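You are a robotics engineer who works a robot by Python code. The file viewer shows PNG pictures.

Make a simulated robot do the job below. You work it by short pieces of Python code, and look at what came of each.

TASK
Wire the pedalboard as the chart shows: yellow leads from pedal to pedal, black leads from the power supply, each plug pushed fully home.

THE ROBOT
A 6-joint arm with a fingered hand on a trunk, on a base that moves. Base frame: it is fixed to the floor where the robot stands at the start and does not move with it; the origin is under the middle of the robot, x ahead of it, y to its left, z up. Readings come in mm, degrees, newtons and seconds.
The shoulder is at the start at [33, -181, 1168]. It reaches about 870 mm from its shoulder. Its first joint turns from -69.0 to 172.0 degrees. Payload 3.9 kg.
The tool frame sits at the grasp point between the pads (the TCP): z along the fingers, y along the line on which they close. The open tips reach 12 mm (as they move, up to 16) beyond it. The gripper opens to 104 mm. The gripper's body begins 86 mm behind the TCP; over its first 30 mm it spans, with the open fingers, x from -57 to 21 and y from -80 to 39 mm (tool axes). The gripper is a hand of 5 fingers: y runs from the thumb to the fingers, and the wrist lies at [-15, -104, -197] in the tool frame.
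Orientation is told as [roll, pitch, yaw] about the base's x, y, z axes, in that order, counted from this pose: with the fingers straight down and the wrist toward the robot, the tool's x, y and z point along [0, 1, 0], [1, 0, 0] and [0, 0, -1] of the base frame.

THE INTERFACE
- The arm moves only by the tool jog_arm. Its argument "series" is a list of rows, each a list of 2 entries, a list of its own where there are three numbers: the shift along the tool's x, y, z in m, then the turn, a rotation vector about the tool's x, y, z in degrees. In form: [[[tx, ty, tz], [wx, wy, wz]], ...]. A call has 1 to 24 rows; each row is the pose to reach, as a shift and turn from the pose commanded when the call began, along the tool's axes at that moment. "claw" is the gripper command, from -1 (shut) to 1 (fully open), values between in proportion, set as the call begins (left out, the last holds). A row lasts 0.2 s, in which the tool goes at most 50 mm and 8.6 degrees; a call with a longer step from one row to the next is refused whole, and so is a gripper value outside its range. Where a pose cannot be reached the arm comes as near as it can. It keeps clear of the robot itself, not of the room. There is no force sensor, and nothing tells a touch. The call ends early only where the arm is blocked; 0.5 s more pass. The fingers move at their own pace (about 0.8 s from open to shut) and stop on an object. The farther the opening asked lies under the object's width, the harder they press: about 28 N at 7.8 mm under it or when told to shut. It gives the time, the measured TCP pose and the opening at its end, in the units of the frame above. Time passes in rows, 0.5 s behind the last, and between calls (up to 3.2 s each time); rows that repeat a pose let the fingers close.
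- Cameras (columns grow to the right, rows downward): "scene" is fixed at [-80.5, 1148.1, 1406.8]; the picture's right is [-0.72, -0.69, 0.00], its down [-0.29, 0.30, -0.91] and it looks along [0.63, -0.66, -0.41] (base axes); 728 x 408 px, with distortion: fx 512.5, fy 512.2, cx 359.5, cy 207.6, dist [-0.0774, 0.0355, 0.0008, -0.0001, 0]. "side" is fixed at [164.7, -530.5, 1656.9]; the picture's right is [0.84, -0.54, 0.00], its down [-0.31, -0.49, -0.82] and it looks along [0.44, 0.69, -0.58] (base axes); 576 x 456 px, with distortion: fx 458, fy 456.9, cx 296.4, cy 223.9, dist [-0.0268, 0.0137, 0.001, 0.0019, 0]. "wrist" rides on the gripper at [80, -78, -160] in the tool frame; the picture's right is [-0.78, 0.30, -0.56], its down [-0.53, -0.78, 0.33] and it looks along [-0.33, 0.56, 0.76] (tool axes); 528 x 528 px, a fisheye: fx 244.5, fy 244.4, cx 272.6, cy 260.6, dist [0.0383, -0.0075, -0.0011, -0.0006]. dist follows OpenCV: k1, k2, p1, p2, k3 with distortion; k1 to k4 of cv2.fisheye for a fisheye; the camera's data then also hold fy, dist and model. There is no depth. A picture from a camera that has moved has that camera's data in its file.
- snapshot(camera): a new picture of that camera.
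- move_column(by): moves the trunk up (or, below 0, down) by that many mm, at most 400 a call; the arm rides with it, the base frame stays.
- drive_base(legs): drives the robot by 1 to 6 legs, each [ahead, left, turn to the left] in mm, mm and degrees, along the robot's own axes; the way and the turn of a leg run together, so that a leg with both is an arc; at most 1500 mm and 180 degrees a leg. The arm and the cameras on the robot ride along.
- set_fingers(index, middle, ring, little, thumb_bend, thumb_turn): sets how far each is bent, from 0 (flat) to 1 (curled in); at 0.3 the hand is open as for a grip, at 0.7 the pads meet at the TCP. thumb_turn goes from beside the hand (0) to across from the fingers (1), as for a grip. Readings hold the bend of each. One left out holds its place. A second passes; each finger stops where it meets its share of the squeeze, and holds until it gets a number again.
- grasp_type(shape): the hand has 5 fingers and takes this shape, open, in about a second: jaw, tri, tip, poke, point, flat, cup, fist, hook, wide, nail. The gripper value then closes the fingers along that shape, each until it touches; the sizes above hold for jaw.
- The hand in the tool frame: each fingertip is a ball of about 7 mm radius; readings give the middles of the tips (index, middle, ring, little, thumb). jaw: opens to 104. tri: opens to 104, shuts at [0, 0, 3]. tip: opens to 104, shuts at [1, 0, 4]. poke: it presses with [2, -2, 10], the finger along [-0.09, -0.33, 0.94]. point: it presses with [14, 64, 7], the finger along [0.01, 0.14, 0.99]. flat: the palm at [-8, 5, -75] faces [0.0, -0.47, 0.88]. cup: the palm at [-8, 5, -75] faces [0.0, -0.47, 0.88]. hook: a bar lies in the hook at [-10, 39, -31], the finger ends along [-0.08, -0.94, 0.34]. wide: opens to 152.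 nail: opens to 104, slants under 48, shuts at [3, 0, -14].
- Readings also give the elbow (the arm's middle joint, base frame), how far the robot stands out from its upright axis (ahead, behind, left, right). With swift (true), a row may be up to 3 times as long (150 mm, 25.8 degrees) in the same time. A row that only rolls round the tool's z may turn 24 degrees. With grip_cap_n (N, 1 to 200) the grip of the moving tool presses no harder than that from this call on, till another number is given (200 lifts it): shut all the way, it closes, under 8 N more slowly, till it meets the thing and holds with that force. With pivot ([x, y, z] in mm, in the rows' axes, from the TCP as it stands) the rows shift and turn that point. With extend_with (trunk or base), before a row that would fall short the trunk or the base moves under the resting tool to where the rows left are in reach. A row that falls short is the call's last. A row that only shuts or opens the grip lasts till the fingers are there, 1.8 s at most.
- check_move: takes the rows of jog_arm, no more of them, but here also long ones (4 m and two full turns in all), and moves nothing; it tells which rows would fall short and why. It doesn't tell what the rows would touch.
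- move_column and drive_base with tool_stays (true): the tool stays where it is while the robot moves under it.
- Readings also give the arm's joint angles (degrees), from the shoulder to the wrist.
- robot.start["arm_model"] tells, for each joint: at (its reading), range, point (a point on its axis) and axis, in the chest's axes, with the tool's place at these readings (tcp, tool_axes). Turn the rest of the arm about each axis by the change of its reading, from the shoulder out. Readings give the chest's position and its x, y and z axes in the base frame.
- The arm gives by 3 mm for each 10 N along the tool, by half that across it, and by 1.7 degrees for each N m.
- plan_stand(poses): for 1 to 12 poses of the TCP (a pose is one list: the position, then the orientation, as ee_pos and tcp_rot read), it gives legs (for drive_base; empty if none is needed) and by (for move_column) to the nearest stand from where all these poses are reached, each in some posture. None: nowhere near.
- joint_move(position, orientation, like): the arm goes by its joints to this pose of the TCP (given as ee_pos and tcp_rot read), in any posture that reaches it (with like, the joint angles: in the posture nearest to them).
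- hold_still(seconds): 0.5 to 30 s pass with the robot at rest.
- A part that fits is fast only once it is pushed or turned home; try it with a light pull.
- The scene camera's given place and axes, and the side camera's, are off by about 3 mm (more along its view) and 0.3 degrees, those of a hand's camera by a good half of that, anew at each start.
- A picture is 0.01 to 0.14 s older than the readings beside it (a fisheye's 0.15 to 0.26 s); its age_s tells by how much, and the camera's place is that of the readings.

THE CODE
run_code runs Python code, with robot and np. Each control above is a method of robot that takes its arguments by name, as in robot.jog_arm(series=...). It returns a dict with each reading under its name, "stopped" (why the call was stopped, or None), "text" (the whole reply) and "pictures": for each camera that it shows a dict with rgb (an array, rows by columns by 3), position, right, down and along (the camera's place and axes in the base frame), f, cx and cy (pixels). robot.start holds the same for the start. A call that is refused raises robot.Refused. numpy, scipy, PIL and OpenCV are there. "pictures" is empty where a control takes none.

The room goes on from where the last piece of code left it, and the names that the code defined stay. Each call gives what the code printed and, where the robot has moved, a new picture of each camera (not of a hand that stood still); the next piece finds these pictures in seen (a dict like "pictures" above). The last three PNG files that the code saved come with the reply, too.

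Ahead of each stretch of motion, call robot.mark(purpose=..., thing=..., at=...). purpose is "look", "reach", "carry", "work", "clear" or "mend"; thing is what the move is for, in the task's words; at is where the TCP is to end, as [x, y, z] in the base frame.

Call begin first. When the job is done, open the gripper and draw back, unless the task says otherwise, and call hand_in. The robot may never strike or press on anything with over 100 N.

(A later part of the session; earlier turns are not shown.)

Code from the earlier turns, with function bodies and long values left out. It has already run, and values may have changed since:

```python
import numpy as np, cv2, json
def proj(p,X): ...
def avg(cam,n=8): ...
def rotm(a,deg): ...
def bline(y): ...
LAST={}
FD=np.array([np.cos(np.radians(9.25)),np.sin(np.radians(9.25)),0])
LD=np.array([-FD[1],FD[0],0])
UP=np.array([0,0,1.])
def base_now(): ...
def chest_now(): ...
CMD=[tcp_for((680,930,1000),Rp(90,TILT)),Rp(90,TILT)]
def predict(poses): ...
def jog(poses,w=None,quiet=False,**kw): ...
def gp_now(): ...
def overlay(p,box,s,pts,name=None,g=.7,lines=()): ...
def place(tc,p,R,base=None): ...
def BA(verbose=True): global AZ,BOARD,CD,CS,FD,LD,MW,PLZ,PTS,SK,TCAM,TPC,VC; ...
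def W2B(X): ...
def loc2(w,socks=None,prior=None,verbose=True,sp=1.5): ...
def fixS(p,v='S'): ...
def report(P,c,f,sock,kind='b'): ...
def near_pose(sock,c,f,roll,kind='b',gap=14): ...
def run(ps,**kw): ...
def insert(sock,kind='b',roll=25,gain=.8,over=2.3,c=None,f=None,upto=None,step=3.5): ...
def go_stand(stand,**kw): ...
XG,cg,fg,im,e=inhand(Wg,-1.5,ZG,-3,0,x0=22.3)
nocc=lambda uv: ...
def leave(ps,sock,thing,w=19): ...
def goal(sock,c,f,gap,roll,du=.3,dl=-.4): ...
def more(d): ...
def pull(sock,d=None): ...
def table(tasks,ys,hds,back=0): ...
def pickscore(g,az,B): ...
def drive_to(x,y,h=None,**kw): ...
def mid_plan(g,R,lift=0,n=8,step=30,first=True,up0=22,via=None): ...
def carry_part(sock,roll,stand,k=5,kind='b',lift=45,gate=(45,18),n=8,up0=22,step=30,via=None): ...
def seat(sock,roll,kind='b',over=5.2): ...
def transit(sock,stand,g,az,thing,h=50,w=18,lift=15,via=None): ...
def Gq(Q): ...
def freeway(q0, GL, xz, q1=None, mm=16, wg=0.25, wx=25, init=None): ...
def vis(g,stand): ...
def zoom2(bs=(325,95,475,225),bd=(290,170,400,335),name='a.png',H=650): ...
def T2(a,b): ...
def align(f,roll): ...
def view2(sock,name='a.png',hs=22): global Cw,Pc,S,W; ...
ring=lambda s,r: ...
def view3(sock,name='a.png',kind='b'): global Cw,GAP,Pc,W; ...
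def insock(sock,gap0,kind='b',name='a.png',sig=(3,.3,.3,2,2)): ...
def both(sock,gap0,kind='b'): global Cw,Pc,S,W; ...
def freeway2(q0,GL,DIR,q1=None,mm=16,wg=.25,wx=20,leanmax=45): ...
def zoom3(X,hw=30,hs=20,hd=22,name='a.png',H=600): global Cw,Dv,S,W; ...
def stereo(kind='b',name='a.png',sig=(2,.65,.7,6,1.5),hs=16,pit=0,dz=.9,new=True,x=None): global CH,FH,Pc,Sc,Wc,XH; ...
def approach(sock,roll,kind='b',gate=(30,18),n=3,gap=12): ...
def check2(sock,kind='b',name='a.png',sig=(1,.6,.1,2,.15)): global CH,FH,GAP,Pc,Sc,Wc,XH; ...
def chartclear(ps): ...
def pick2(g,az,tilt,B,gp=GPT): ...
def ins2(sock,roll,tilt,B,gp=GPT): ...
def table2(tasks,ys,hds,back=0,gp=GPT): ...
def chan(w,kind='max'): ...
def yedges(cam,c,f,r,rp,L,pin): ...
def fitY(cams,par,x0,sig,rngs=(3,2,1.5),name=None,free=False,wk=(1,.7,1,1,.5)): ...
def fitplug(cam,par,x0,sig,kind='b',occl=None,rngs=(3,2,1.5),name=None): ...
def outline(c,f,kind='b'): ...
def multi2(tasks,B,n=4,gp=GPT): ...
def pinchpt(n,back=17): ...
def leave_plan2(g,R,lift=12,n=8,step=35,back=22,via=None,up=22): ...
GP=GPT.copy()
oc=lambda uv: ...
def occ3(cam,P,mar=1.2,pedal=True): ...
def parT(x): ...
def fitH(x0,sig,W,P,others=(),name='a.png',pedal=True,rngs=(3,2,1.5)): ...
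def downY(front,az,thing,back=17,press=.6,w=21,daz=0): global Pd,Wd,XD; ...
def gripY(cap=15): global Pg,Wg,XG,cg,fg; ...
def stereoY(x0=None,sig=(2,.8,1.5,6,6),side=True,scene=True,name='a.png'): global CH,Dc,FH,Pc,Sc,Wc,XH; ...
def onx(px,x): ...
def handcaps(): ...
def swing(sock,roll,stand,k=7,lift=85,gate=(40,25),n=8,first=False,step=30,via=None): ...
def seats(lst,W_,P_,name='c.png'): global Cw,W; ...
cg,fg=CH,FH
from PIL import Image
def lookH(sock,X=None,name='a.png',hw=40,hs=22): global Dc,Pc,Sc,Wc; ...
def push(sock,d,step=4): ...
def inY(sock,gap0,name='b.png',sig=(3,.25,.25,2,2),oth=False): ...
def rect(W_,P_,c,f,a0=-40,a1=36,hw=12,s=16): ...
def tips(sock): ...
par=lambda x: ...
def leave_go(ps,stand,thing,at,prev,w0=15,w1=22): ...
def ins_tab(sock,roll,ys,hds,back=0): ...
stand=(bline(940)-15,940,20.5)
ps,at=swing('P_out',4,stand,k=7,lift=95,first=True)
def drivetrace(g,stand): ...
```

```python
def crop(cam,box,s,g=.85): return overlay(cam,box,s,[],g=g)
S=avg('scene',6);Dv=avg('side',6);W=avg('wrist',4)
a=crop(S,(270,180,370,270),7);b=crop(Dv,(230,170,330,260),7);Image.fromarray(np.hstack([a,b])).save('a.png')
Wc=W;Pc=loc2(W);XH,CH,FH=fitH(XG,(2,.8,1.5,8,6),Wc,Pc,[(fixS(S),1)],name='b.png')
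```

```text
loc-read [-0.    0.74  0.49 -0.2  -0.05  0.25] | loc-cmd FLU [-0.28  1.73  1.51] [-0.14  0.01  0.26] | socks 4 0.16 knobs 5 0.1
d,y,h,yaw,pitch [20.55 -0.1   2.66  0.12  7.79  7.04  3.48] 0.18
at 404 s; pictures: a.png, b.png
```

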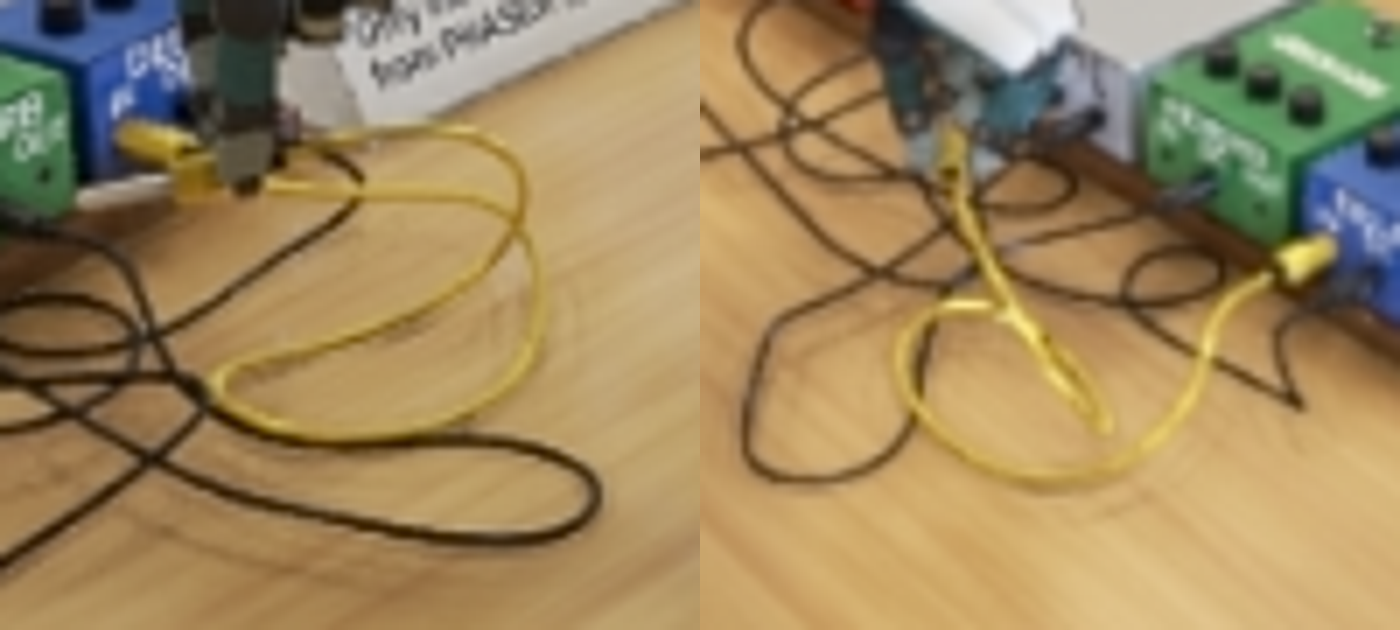

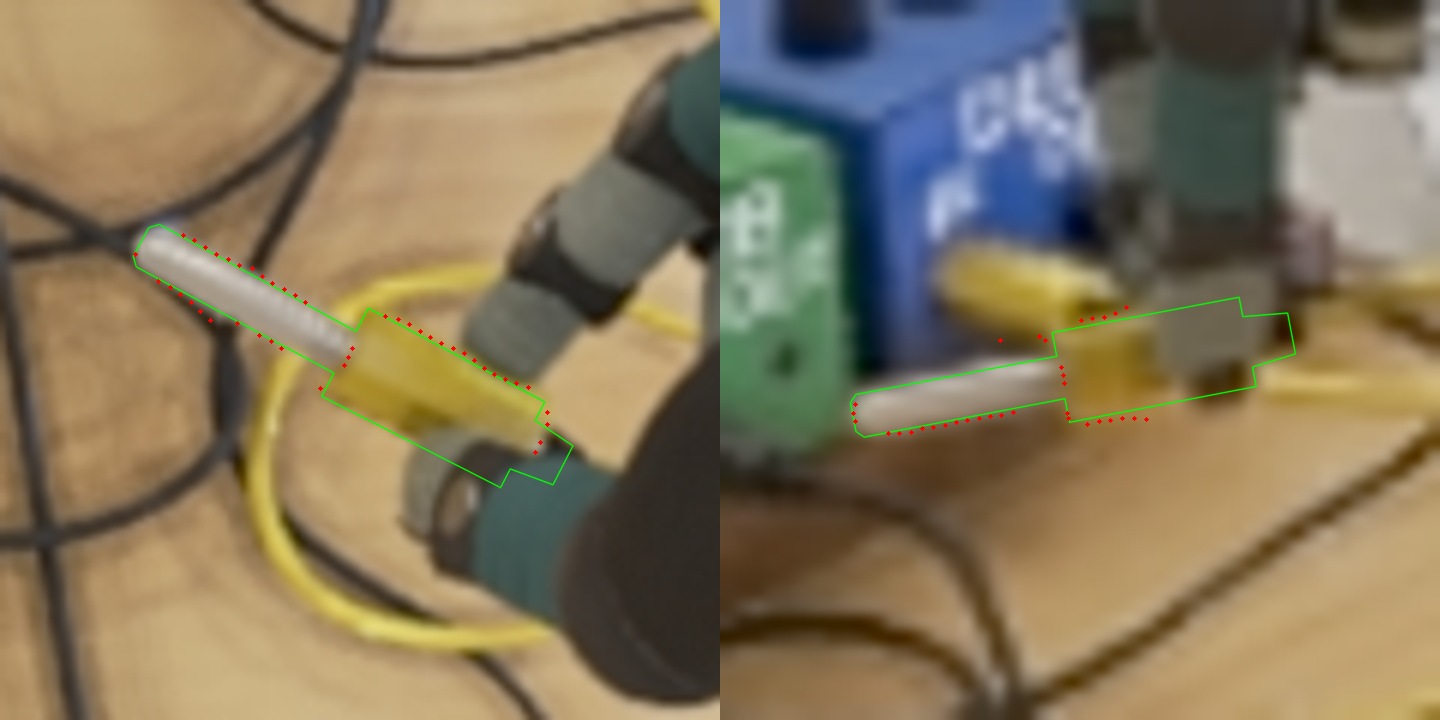

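```python
go_stand(stand)
stereoY(x0=[19.5,-.3,1,1,10],sig=(2,.8,1.5,6,8),name='b.png');report(Pc,CH,FH,'P_out','y')
```

```text
{'time': 408.4, 'stopped': None, 'ee_pos': [680.8, 776.1, 961.4], 'tcp_rot': [4.0, 11.1, -66.6], 'width': 8.6, 'joint angles': [28.1, 7.2, 0.0, 82.2, -19.9, -103.3, 80.0], 'robot x, y, heading': [80.2, 926.1, 20.6]}
cmd-read [-0.15 -0.95 -0.15]
loc-read [-0.45  1.06 -0.2  -0.14  0.03  0.08] | loc-cmd FLU [0.57 1.3  0.59] [-0.11  0.09  0.06] | socks 4 0.2 knobs 7 0.1
d,y,h,yaw,pitch [18.68 -0.71  0.31 -5.38 11.26  6.3   3.17] 0.27
[[1.0, 11.3, 3.8], [-0.5, -10.7, 3.0]]
tip-socket FLU [-68.33 -30.07  50.85] front [-96.4  -40.71  54.15] dir L,U deg [20.19 -6.26]
at 408 s; pictures: scene, wrist, side
```

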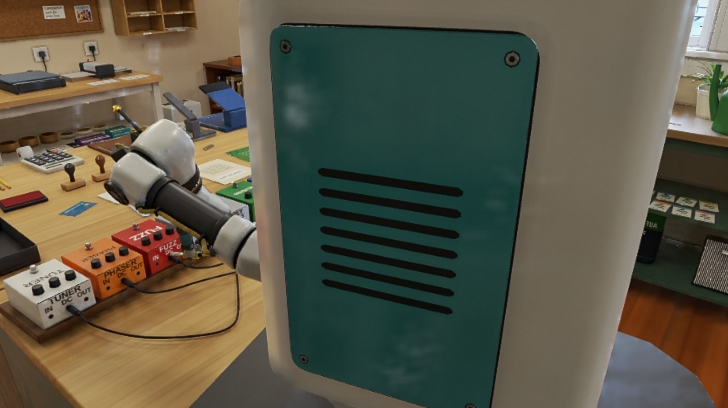

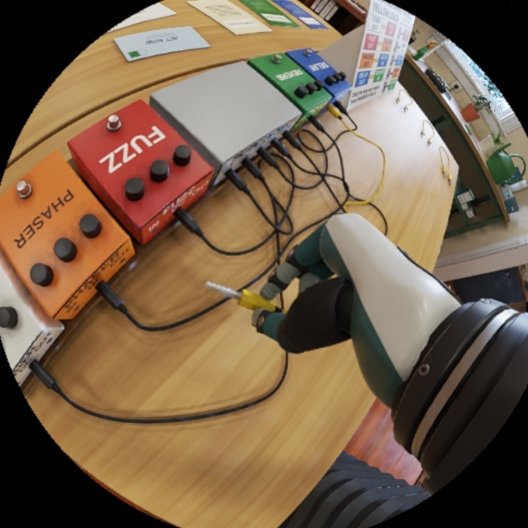

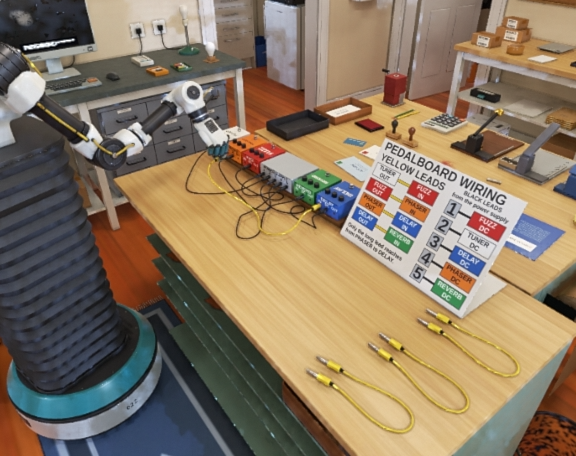

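```python
cg,fg=CH,FH
ps=approach('P_out',5,kind='y',gate=(15,14),n=2,gap=9)
robot.mark(purpose='carry',thing='second plug of the long yellow lead to P_out',at=[float(v) for v in ps[-1][0]])
run(ps)
stereoY(x0=XH,sig=(1,.8,.8,3,3),side=False,name='b.png');report(Pc,CH,FH,'P_out','y');lookH('P_out',hw=50,hs=30)
```

```text
[702. 800. 936.] FLU [-90. 182.  34.] az 11 lean 11 xz 0.12
   [714. 830. 916.] FLU [-73. 209.  14.] az 3 lean 12 xz 0.19
   [729. 832. 902.] FLU [-58. 209.   0.] az 3 lean 12 xz 0.19
(array([ 39.,  -2.,   0.,  50., -35., -90., 112.]), np.float64(13.2)) [(array([ 53.06,  -0.74,   0.  ,  23.9 , -34.85, -79.94, 118.52]), np.float64(16.105882885994937))]
5 (array([ 39.,  -2.,   0.,  50., -35., -90., 112.]), np.float64(13.2))
t 410.0 stopped None pos [726.3 831.8 904.7] err(F,L,U) [-0.88  0.01 -0.99] rot [-0.18  0.03  0.03] w 8.5 q [38.7, -1.8, 0.0, 49.9, -35.2, -89.9, 112.3]
loc-read [-0.21  0.3  -1.09  0.06 -0.11 -0.05] | loc-cmd FLU [-0.73 -0.5  -1.77] [-0.18 -0.15  0.02] | socks 0  knobs 8 0.16
d,y,h,yaw,pitch [18.58 -0.6   0.92 -0.98 16.88  6.39  3.4 ] 0.29
[[1.0, 11.3, 3.8], [0.1, -11.4, 2.6]]
tip-socket FLU [-10.57  -4.72  -7.23] front [-40.54  -2.72  -4.18] dir L,U deg [-3.81 -5.79]
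loc-read [-0.21  0.29 -1.08  0.06 -0.11 -0.05] | loc-cmd FLU [-0.72 -0.5  -1.76] [-0.18 -0.14  0.03] | socks 0  knobs 8 0.15
tip-socket FLU [-10.57  -4.72  -7.23] front [-40.54  -2.72  -4.18] dir L,U deg [-3.8  -5.79]
at 410 s; pictures: scene, wrist, side, b.png, a.png
```

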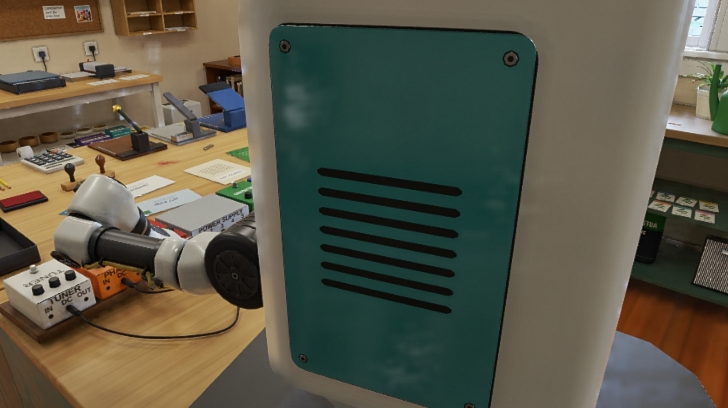

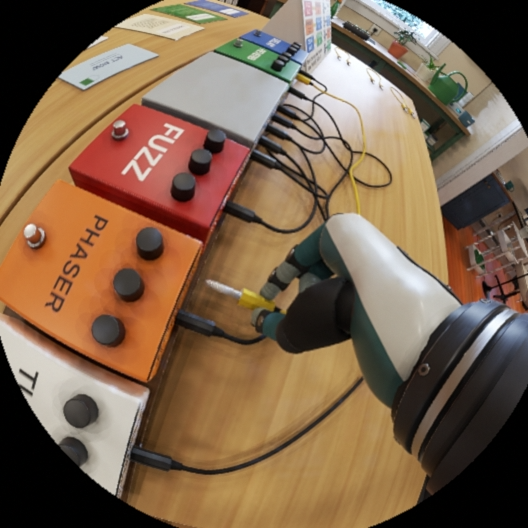

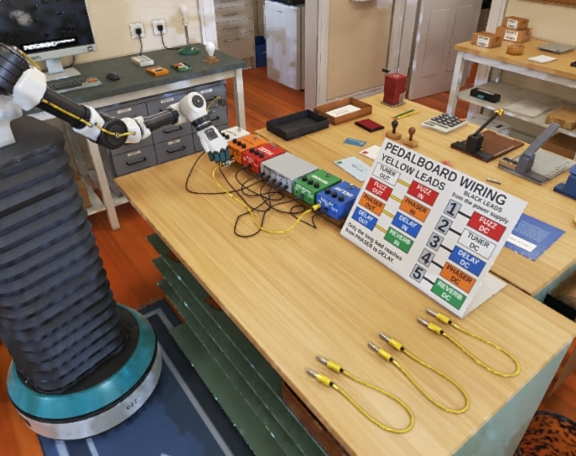

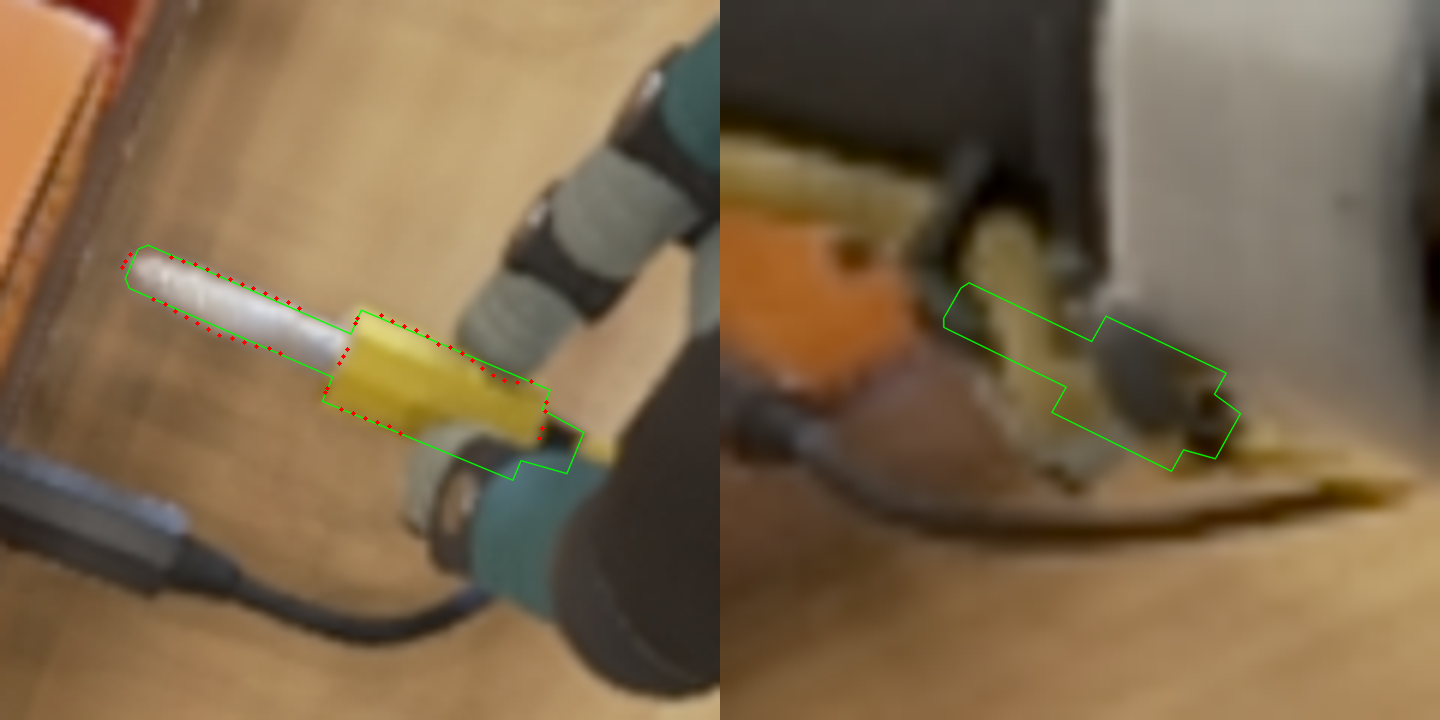

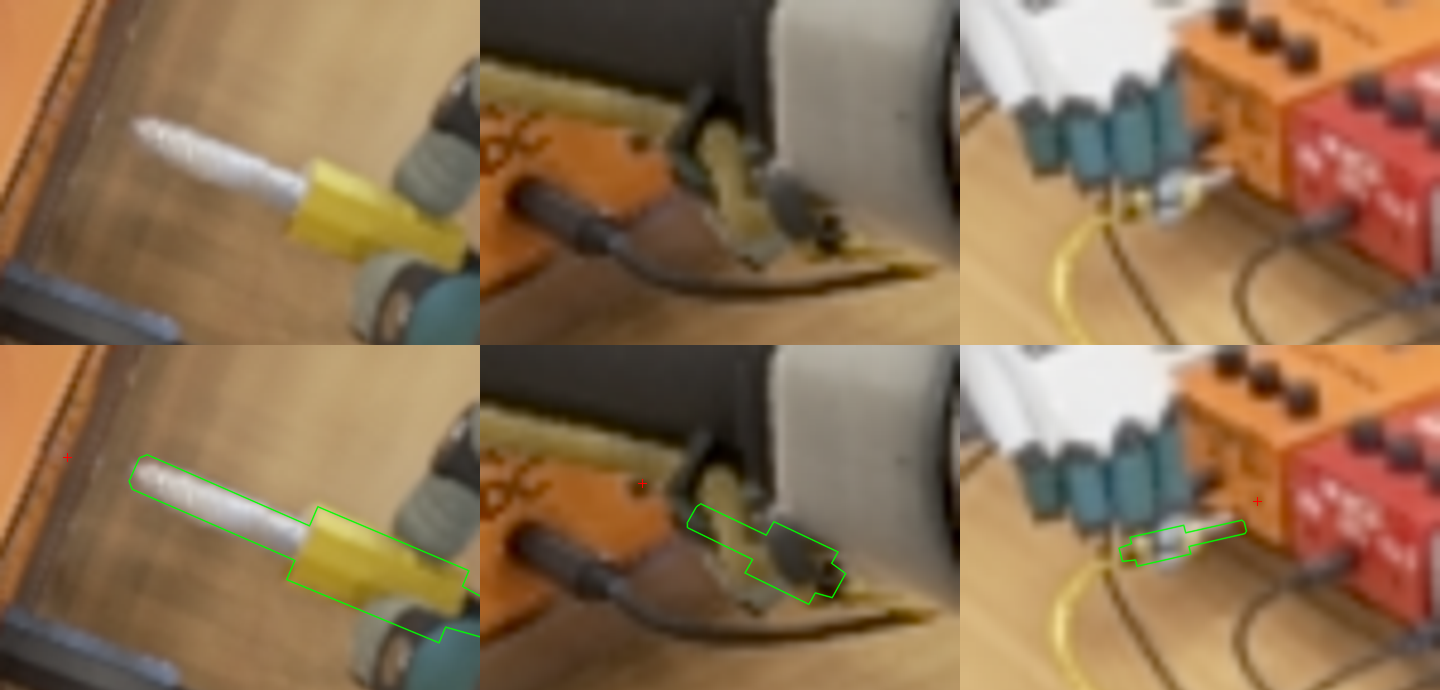

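```python
Dc=fixS(avg('side',16),'D')
def scanH(X0,pitches,cam,sock,hs=16,name='a.png',h=None):
    # wrist-only fits at fixed pitches, shown in another camera
    Cw=place(TCAM,*Pc,Wc);par=lambda x:(Pc[0]+Pc[1]@parT(x)[0],Pc[1]@parT(x)[1]);ims=[];out=[]
    u=proj(cam,SK[sock]-28*FD)[0].round().astype(int);box=(u[0]-hs,u[1]-hs*5//8,u[0]+hs,u[1]+hs*5//8);s=480/(2*hs)
    ims.append(overlay(cam,box,s,[SK[sock]],g=.9))
    for p in pitches:
        x0=np.array(X0,float);x0[4]=p;x0[3]+=(p-X0[4])*.55
        if h is not None: x0[2]=h
        x,c,f,im,e=fitY([(Cw,occ3(Cw,Pc),1)],par,x0,(1.5,1,.05,5,.02));out.append(x[:5])
        print(x[:7].round(2),round(e,3),'tip',(W2B(c+30.2*f)-W2B(SK[sock])).round(1),'dir',np.degrees([f@LD,f[2]]).round(1))
        im=overlay(cam,box,s,[SK[sock]],g=.9,lines=[np.array([c-34*f,c+30.2*f]),outline(c,f,'y')(cam)]);cv2.putText(im,str(p),(5,20),0,.7,(255,0,0),2);ims.append(im)
    while len(ims)%3: ims.append(ims[0]*0)
    Image.fromarray(np.vstack([np.hstack(ims[i:i+3]) for i in range(0,len(ims),3)])).save(name);return out
XS=scanH([18.6,-.6,.3,-4,11.3],[7,9,11,13,15],Dc,'P_out')
```

```text
[19.45 -0.86  0.31 -5.16  7.    6.32  3.26] 0.331 tip [-9.5 -1.7  2.1] dir [-0.5  4.3]
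[19.28 -0.85  0.31 -4.36  9.    6.34  3.29] 0.312 tip [-9.6 -2.3  0.3] dir [-1.1  2.3]
[19.11 -0.85  0.31 -3.53 11.    6.35  3.32] 0.297 tip [-9.7 -2.8 -1.5] dir [-1.8  0.2]
[18.94 -0.86  0.3  -2.68 13.    6.37  3.34] 0.299 tip [-9.9 -3.4 -3.2] dir [-2.5 -1.8]
[18.8  -0.87  0.3  -1.8  15.    6.38  3.37] 0.326 tip [-10.2  -4.   -5. ] dir [-3.2 -3.9]
at 410 s; pictures: a.png
```

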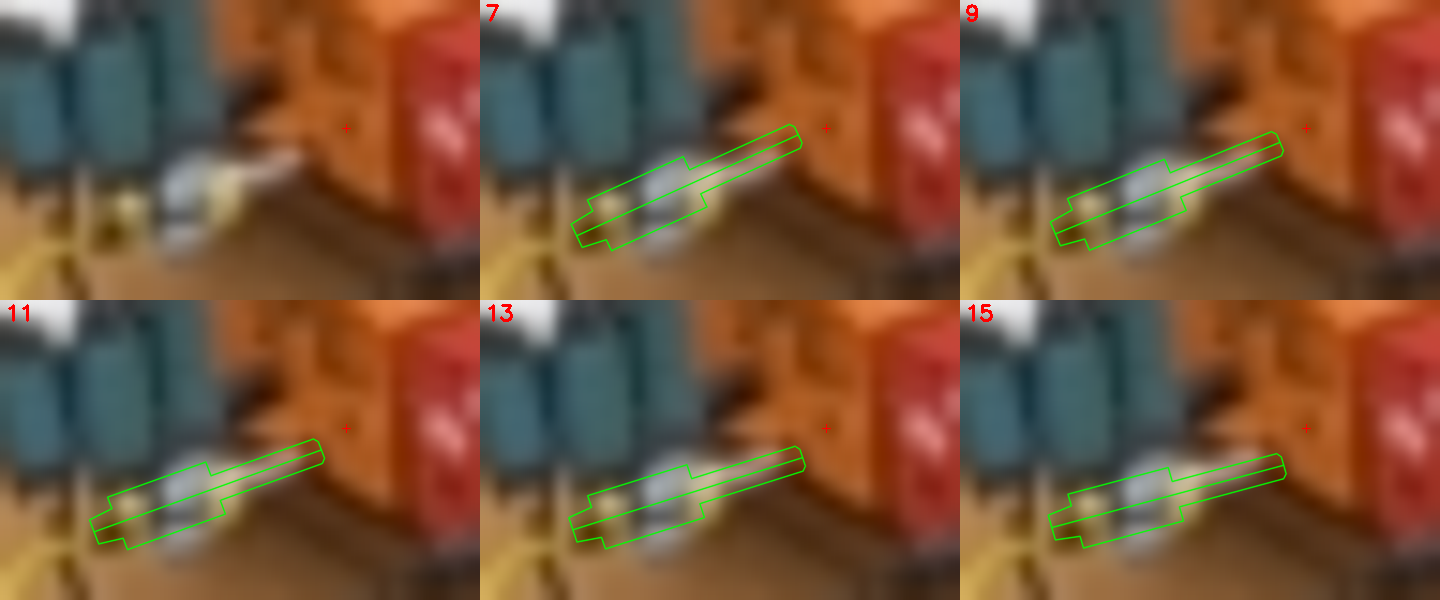

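```python
XH=XS[2]*.85+XS[3]*.15;CH,FH=parT(XH);report(Pc,CH,FH,'P_out','y')
r=insert('P_out',kind='y',roll=5,gain=.95,upto=20,step=4)
lookH('P_out',hw=40,hs=20)
```

```text
tip-socket FLU [-9.72 -2.93 -1.72] front [-39.91  -1.92  -1.68] dir L,U deg [-1.91 -0.06]
6 (array([ 43.,  -1.,   0.,  43., -34., -86., 112.]), np.float64(21.4))
t 411.4 stopped None pos [743.5 836.6 908.5] err(F,L,U) [-3.06  0.83  0.76] rot [-0.17 -0.02  0.01] w 8.5 q [42.8, -1.4, 0.0, 43.3, -34.7, -86.6, 112.1]
loc-read [-0.84 -0.15 -0.52  0.04 -0.24  0.02] | loc-cmd FLU [-2.17  0.24 -0.14] [-0.13 -0.23  0.05] | socks 0  knobs 8 0.17
tip-socket FLU [8.76 0.62 2.1 ] front [-21.44   0.66   2.05] dir L,U deg [-0.07  0.09]
at 411 s; pictures: scene, wrist, side, a.png
```

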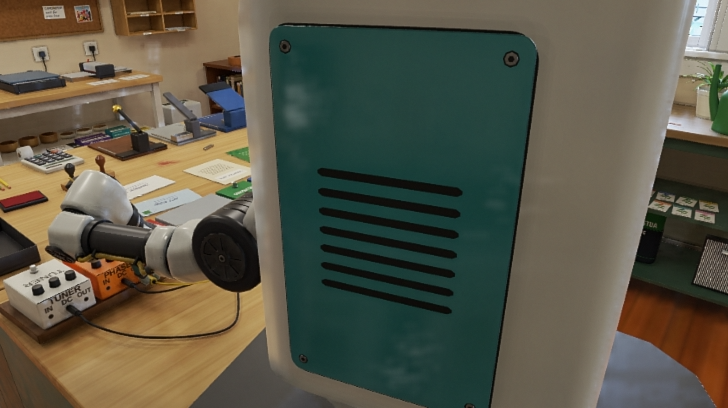

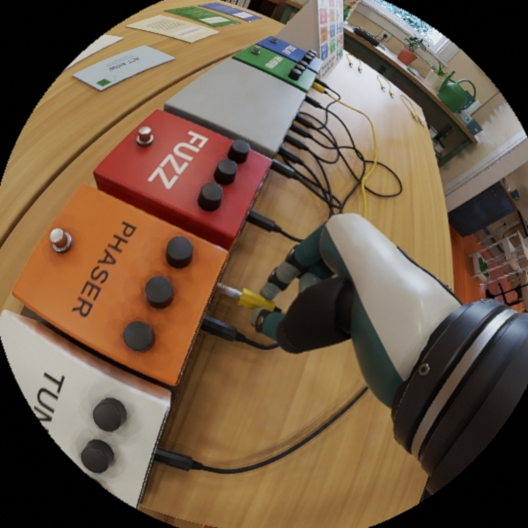

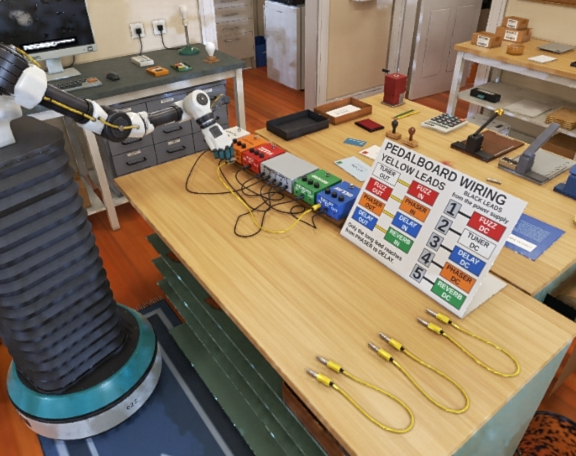

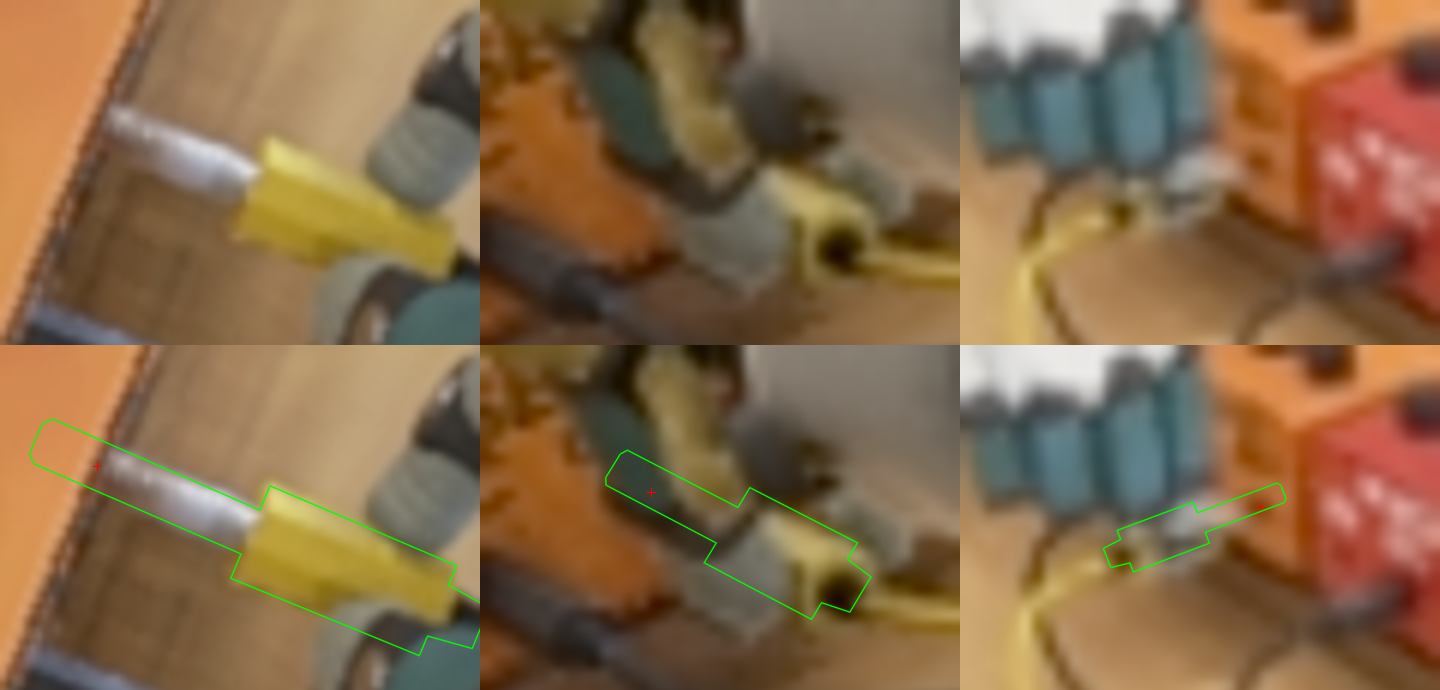

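```python
x,c,f=inY('P_out',21.4,sig=(3,.25,.25,2.5,2.5));tips('P_out')
for n,t in zip('it',np.array(LAST['fingertips'])[[0,4]]): print(W2B(Pc[0]+Pc[1]@np.array(t))-W2B(SK['P_dc']))
```

```text
gap,dl,du,aL,aU [21.5  -0.06  0.01 -0.62 -1.75] 0.21 | pinch d 19.1 axis-pinch (L,U) [ 0.57 -1.  ]
i [ 1.  11.3  3.8] [-41.29 -11.44   1.45]
t [  0.1 -11.4   2.6] [-41.06  11.11   4.44]
[-41.29 -42.44   1.45]
[-41.06 -19.89   4.44]
at 411 s; pictures: b.png
```

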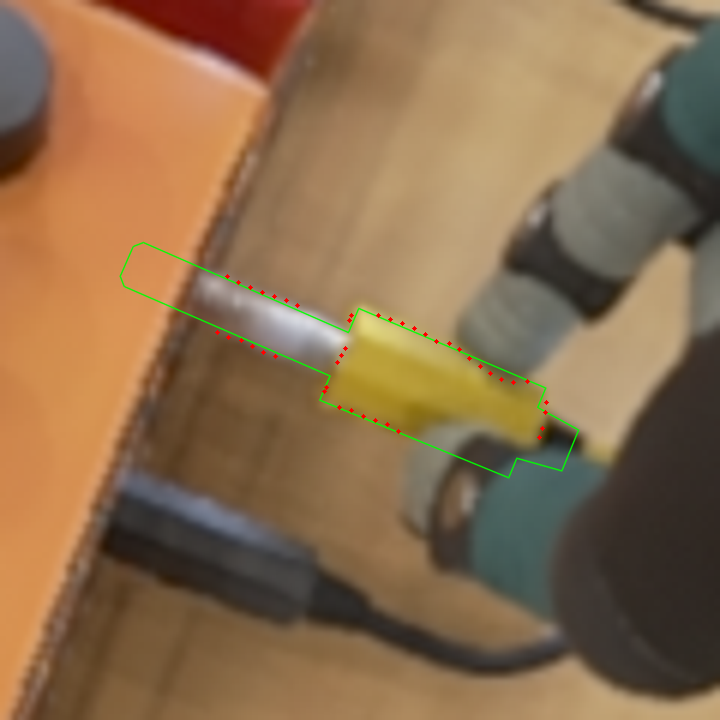

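```python
def home(sock,gap,dl=0,du=0,over=7.,cap=25,bl=1.2):
    p0=CMD[0].copy();R=CMD[1];o=dl*LD+du*UP;d1=gap-7;n=max(1,int(np.ceil(d1/4.5)))
    ps=[(p0+o*min(1,s*1.8)+FD*d1*s,R) for s in np.linspace(0,1,n+1)[1:]]
    ps+=[(p0+o+FD*(d1+(7+over)*s)+(bl*LD-1.2*UP)*s,R) for s in (.33,.67,1)]
    robot.mark(purpose='work',thing='push plug home in '+sock,at=[float(v) for v in ps[-1][0]]);r=jog(ps,w=0,grip_cap_n=cap)
    lookH(sock,hs=20);x,c,f=inY(sock,1.5);tips(sock);return x
x=home('P_out',21.5,dl=0,du=-1.2,over=5.5)
```

```text
t 413.2 stopped None pos [766.2 840.2 908. ] err(F,L,U) [-7.07 -0.48  2.66] rot [-0.32  0.47 -0.24] w 7.3 q [51.6, -0.8, 0.0, 26.3, -34.6, -80.3, 116.3]
loc-read [-1.81 -0.25 -0.64  0.03  0.02  0.08] | loc-cmd FLU [-9.11 -1.23  2.23] [-0.29  0.43 -0.16] | socks 0  knobs 8 0.17
tip-socket FLU [28.77  0.16  1.45] front [-1.43  0.31  1.77] dir L,U deg [-0.29 -0.59]
gap,dl,du,aL,aU [ 2.1  -0.5   0.08 -2.64  0.86] 0.45 | pinch d 18.4 axis-pinch (L,U) [ 0.91 -2.42]
i [ 1.  11.3  3.8] [-21.33 -11.72   1.42]
t [-4.7 -9.9  2. ] [-25.9    9.68   3.97]
at 413 s; pictures: scene, wrist, side, a.png, b.png
```

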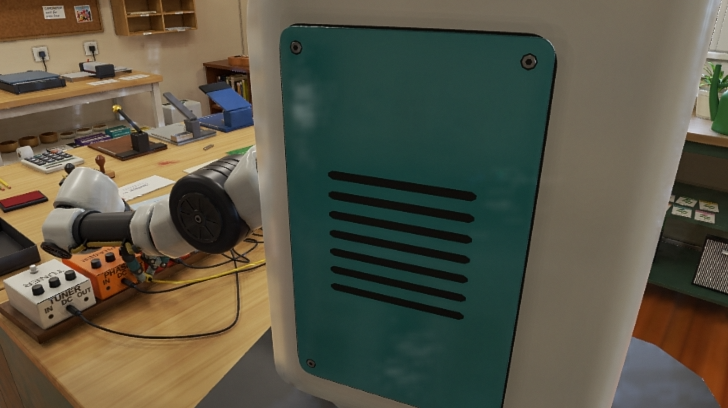

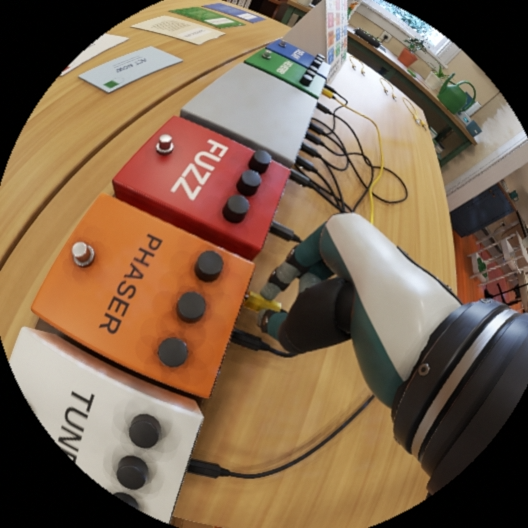

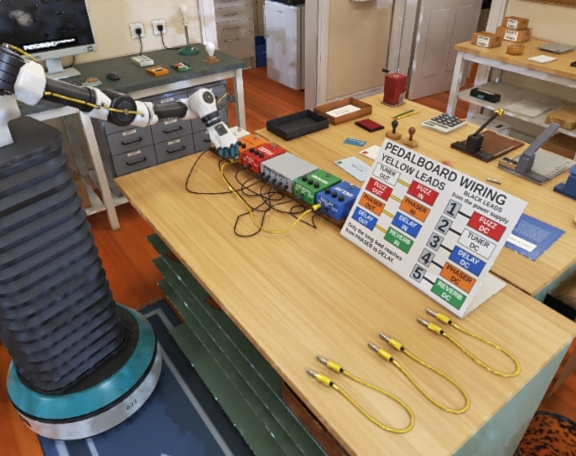

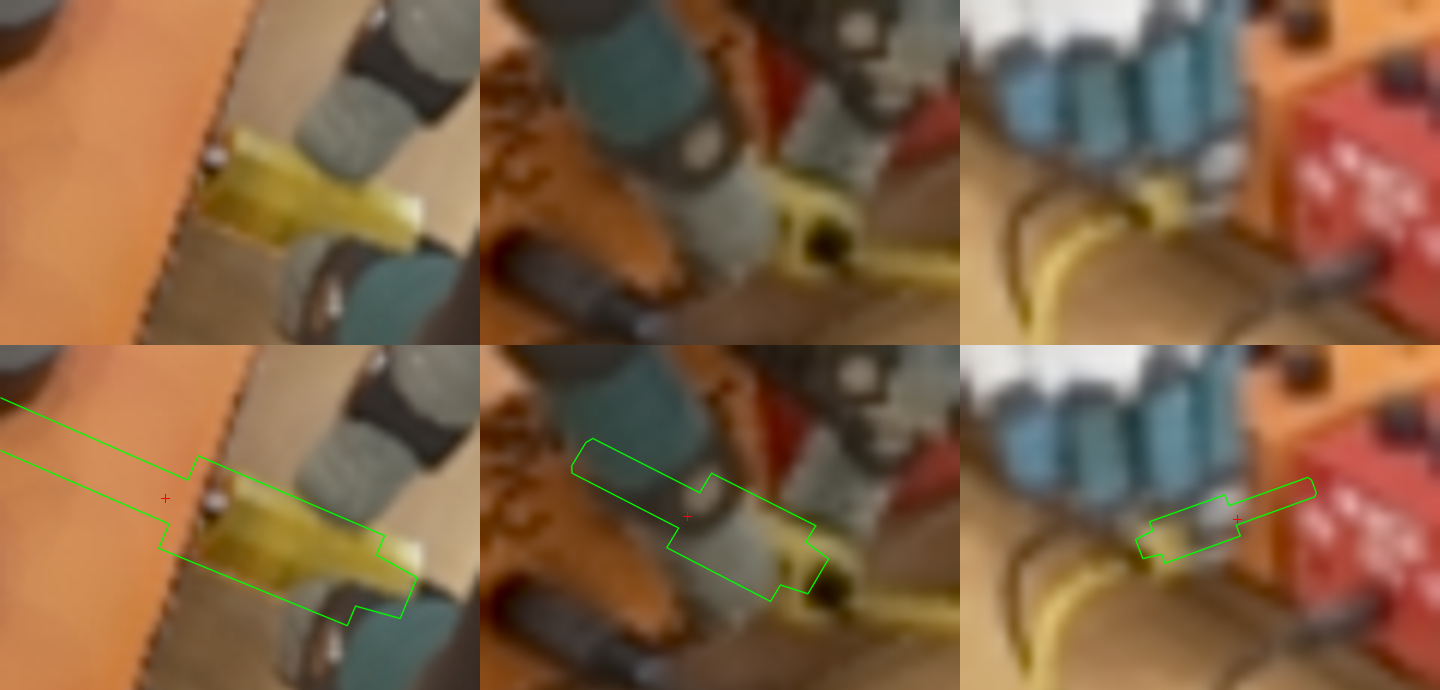

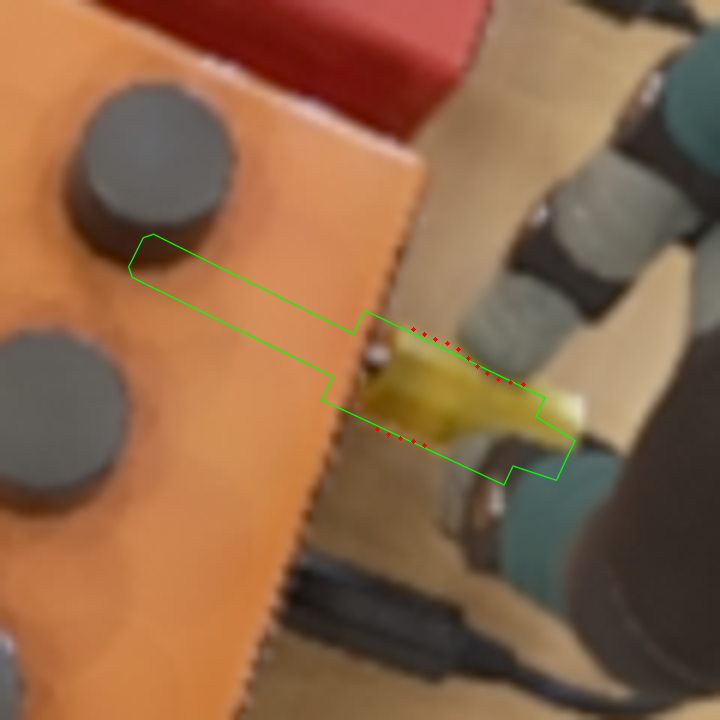

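```python
p0=CMD[0].copy();R=CMD[1];robot.mark(purpose='work',thing='square the grip on the plug in P_out',at=[float(v) for v in p0-13*FD])
r=jog([(p0-4*FD-.5*LD,R),(p0-8.5*FD-.8*LD+.3*UP,R)])
print(np.array(LAST['fingertips'])[[0,4]].tolist())
p1=CMD[0].copy()
r=jog([(p1,R),(p1-2*FD,R),(p1-4*FD,R)],w=14)
lookH('P_out',hs=20);x,c,f=inY('P_out',5.5);tips('P_out')
```

```text
t 414.0 stopped None pos [764.6 839.2 907.8] err(F,L,U) [-0.31 -0.41  2.16] rot [-0.06 -0.11  0.11] w 7.3 q [48.7, -0.8, 0.0, 32.1, -34.6, -82.1, 114.9]
[[0.9, 10.3, 4.3], [-4.5, -10.1, 2.2]]
t 415.5 stopped None pos [759.7 838.9 905.2] err(F,L,U) [-1.2   0.09 -0.44] rot [-0.07 -0.01  0.11] w 17.7 q [47.4, -1.0, 0.0, 34.3, -34.6, -82.9, 114.4]
loc-read [-0.16  0.46  0.26  0.02 -0.03 -0.02] | loc-cmd FLU [-0.01  0.2  -0.2 ] [-0.08 -0.02  0.12] | socks 0  knobs 8 0.15
tip-socket FLU [25.4   1.05 -0.24] front [-4.8   1.05 -0.18] dir L,U deg [ 0.   -0.11]
gap,dl,du,aL,aU [ 5.63 -0.1   0.04  0.84  0.66] 0.21 | pinch d 18.3 axis-pinch (L,U) [-0.63 -0.32]
i [ 0.8 14.3  3.1] [-25.14 -14.09  -0.34]
t [ -3.8 -13.4   2.2] [-28.2   13.72   2.13]
at 415 s; pictures: scene, wrist, side, a.png, b.png
```

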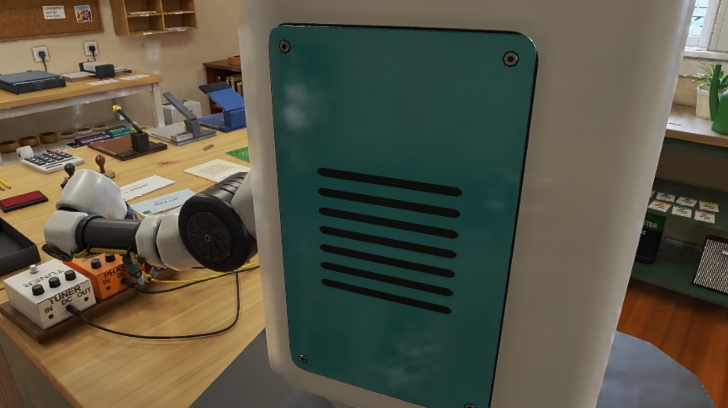

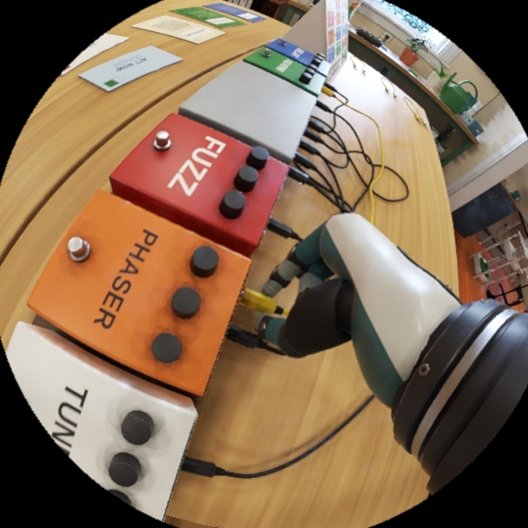

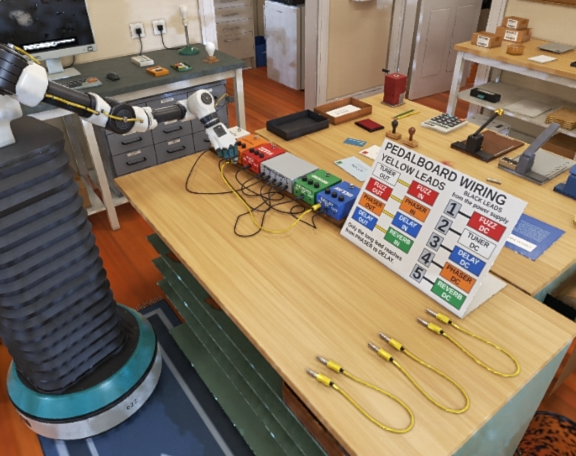

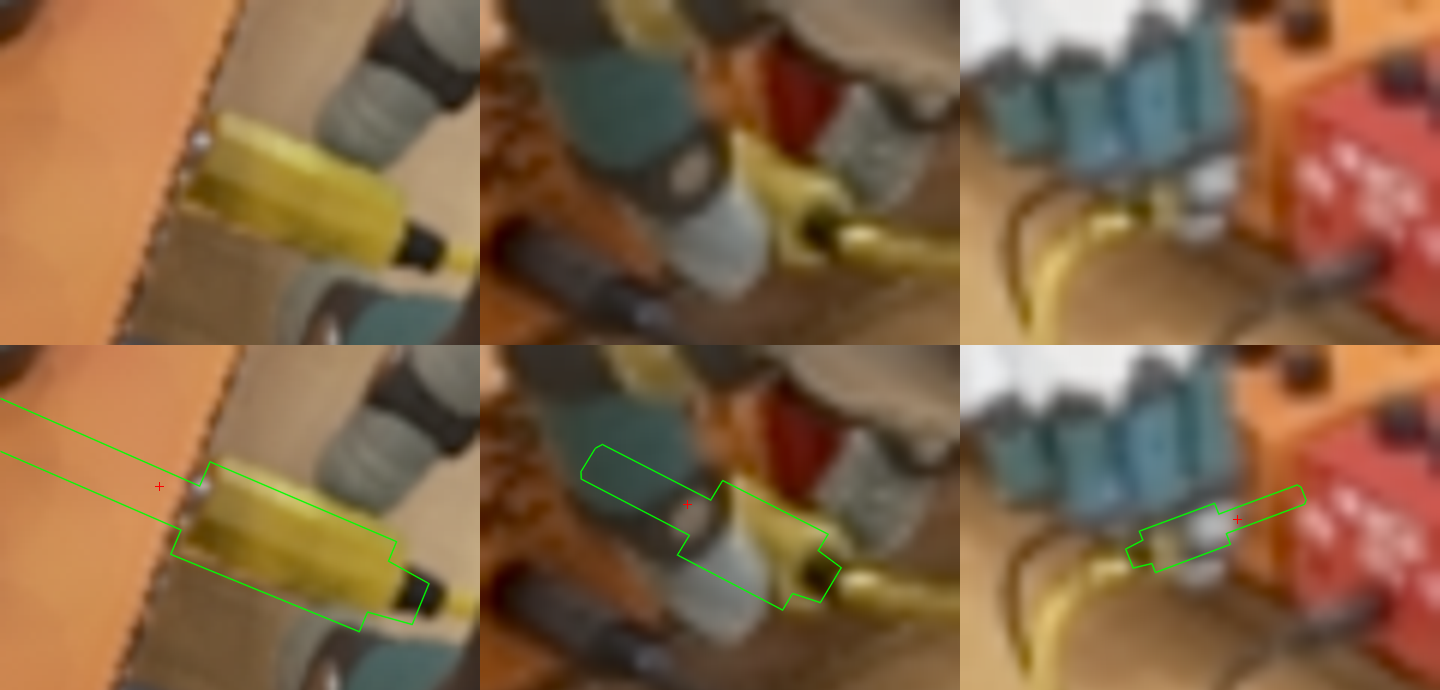

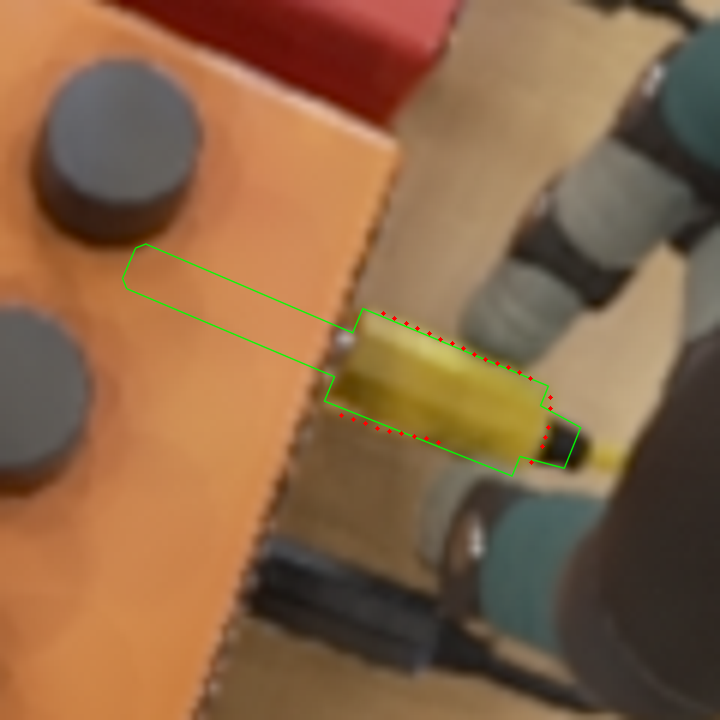

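```python
g0=gp_now();R1=rotm(UP,-8)@CMD[1];g1=g0-.6*UP-.4*LD-1*FD
robot.mark(purpose='work',thing='push plug home in P_out',at=[float(v) for v in g1+12*FD-R1@GP])
ps=[(g1-R1@GP,R1)]*2;print(predict(ps+[(g1+14*FD-R1@GP,R1)]))
jog(ps[:1],quiet=True)
r=jog(ps+[(g1-R1@GP,R1)]+[(g1+FD*12*s+(1.0*LD-1.0*UP)*s-R1@GP,R1) for s in (.35,.7,1)],w=0,grip_cap_n=30)
lookH('P_out',hs=20);x,c,f=inY('P_out',3);tips('P_out');print(chest_now()[0])
```

```text
(array([ 67.,  -1.,   0.,  -6., -36., -70., 133.]), np.float64(-99.0))
t 418.8 stopped None pos [764.9 840.2 905.7] err(F,L,U) [-6.84 -0.31  1.66] rot [-0.16  0.31 -0.36] w 11.3 q [63.1, -0.9, 0.0, 2.9, -34.8, -74.9, 130.0]
loc-read [-0.21 -0.25  0.43 -0.01  0.3   0.02] | loc-cmd FLU [-7.24 -1.24  2.79] [-0.18  0.64 -0.33] | socks 0  knobs 8 0.2
tip-socket FLU [28.71 -7.06  0.57] front [-1.16 -2.62  0.97] dir L,U deg [-8.42 -0.76]
gap,dl,du,aL,aU [ 5.14 -2.31  0.09 -6.68  0.41] 0.25 | pinch d 15.1 axis-pinch (L,U) [ 0.7  -1.51]
i [ 1.3 11.2  2.8] [-22.45 -11.71   1.71]
t [-5.8 -8.5  1.6] [-25.46   8.98   3.34]
[  53.5  916.  1347.1]
at 419 s; pictures: scene, wrist, side, a.png, b.png
```

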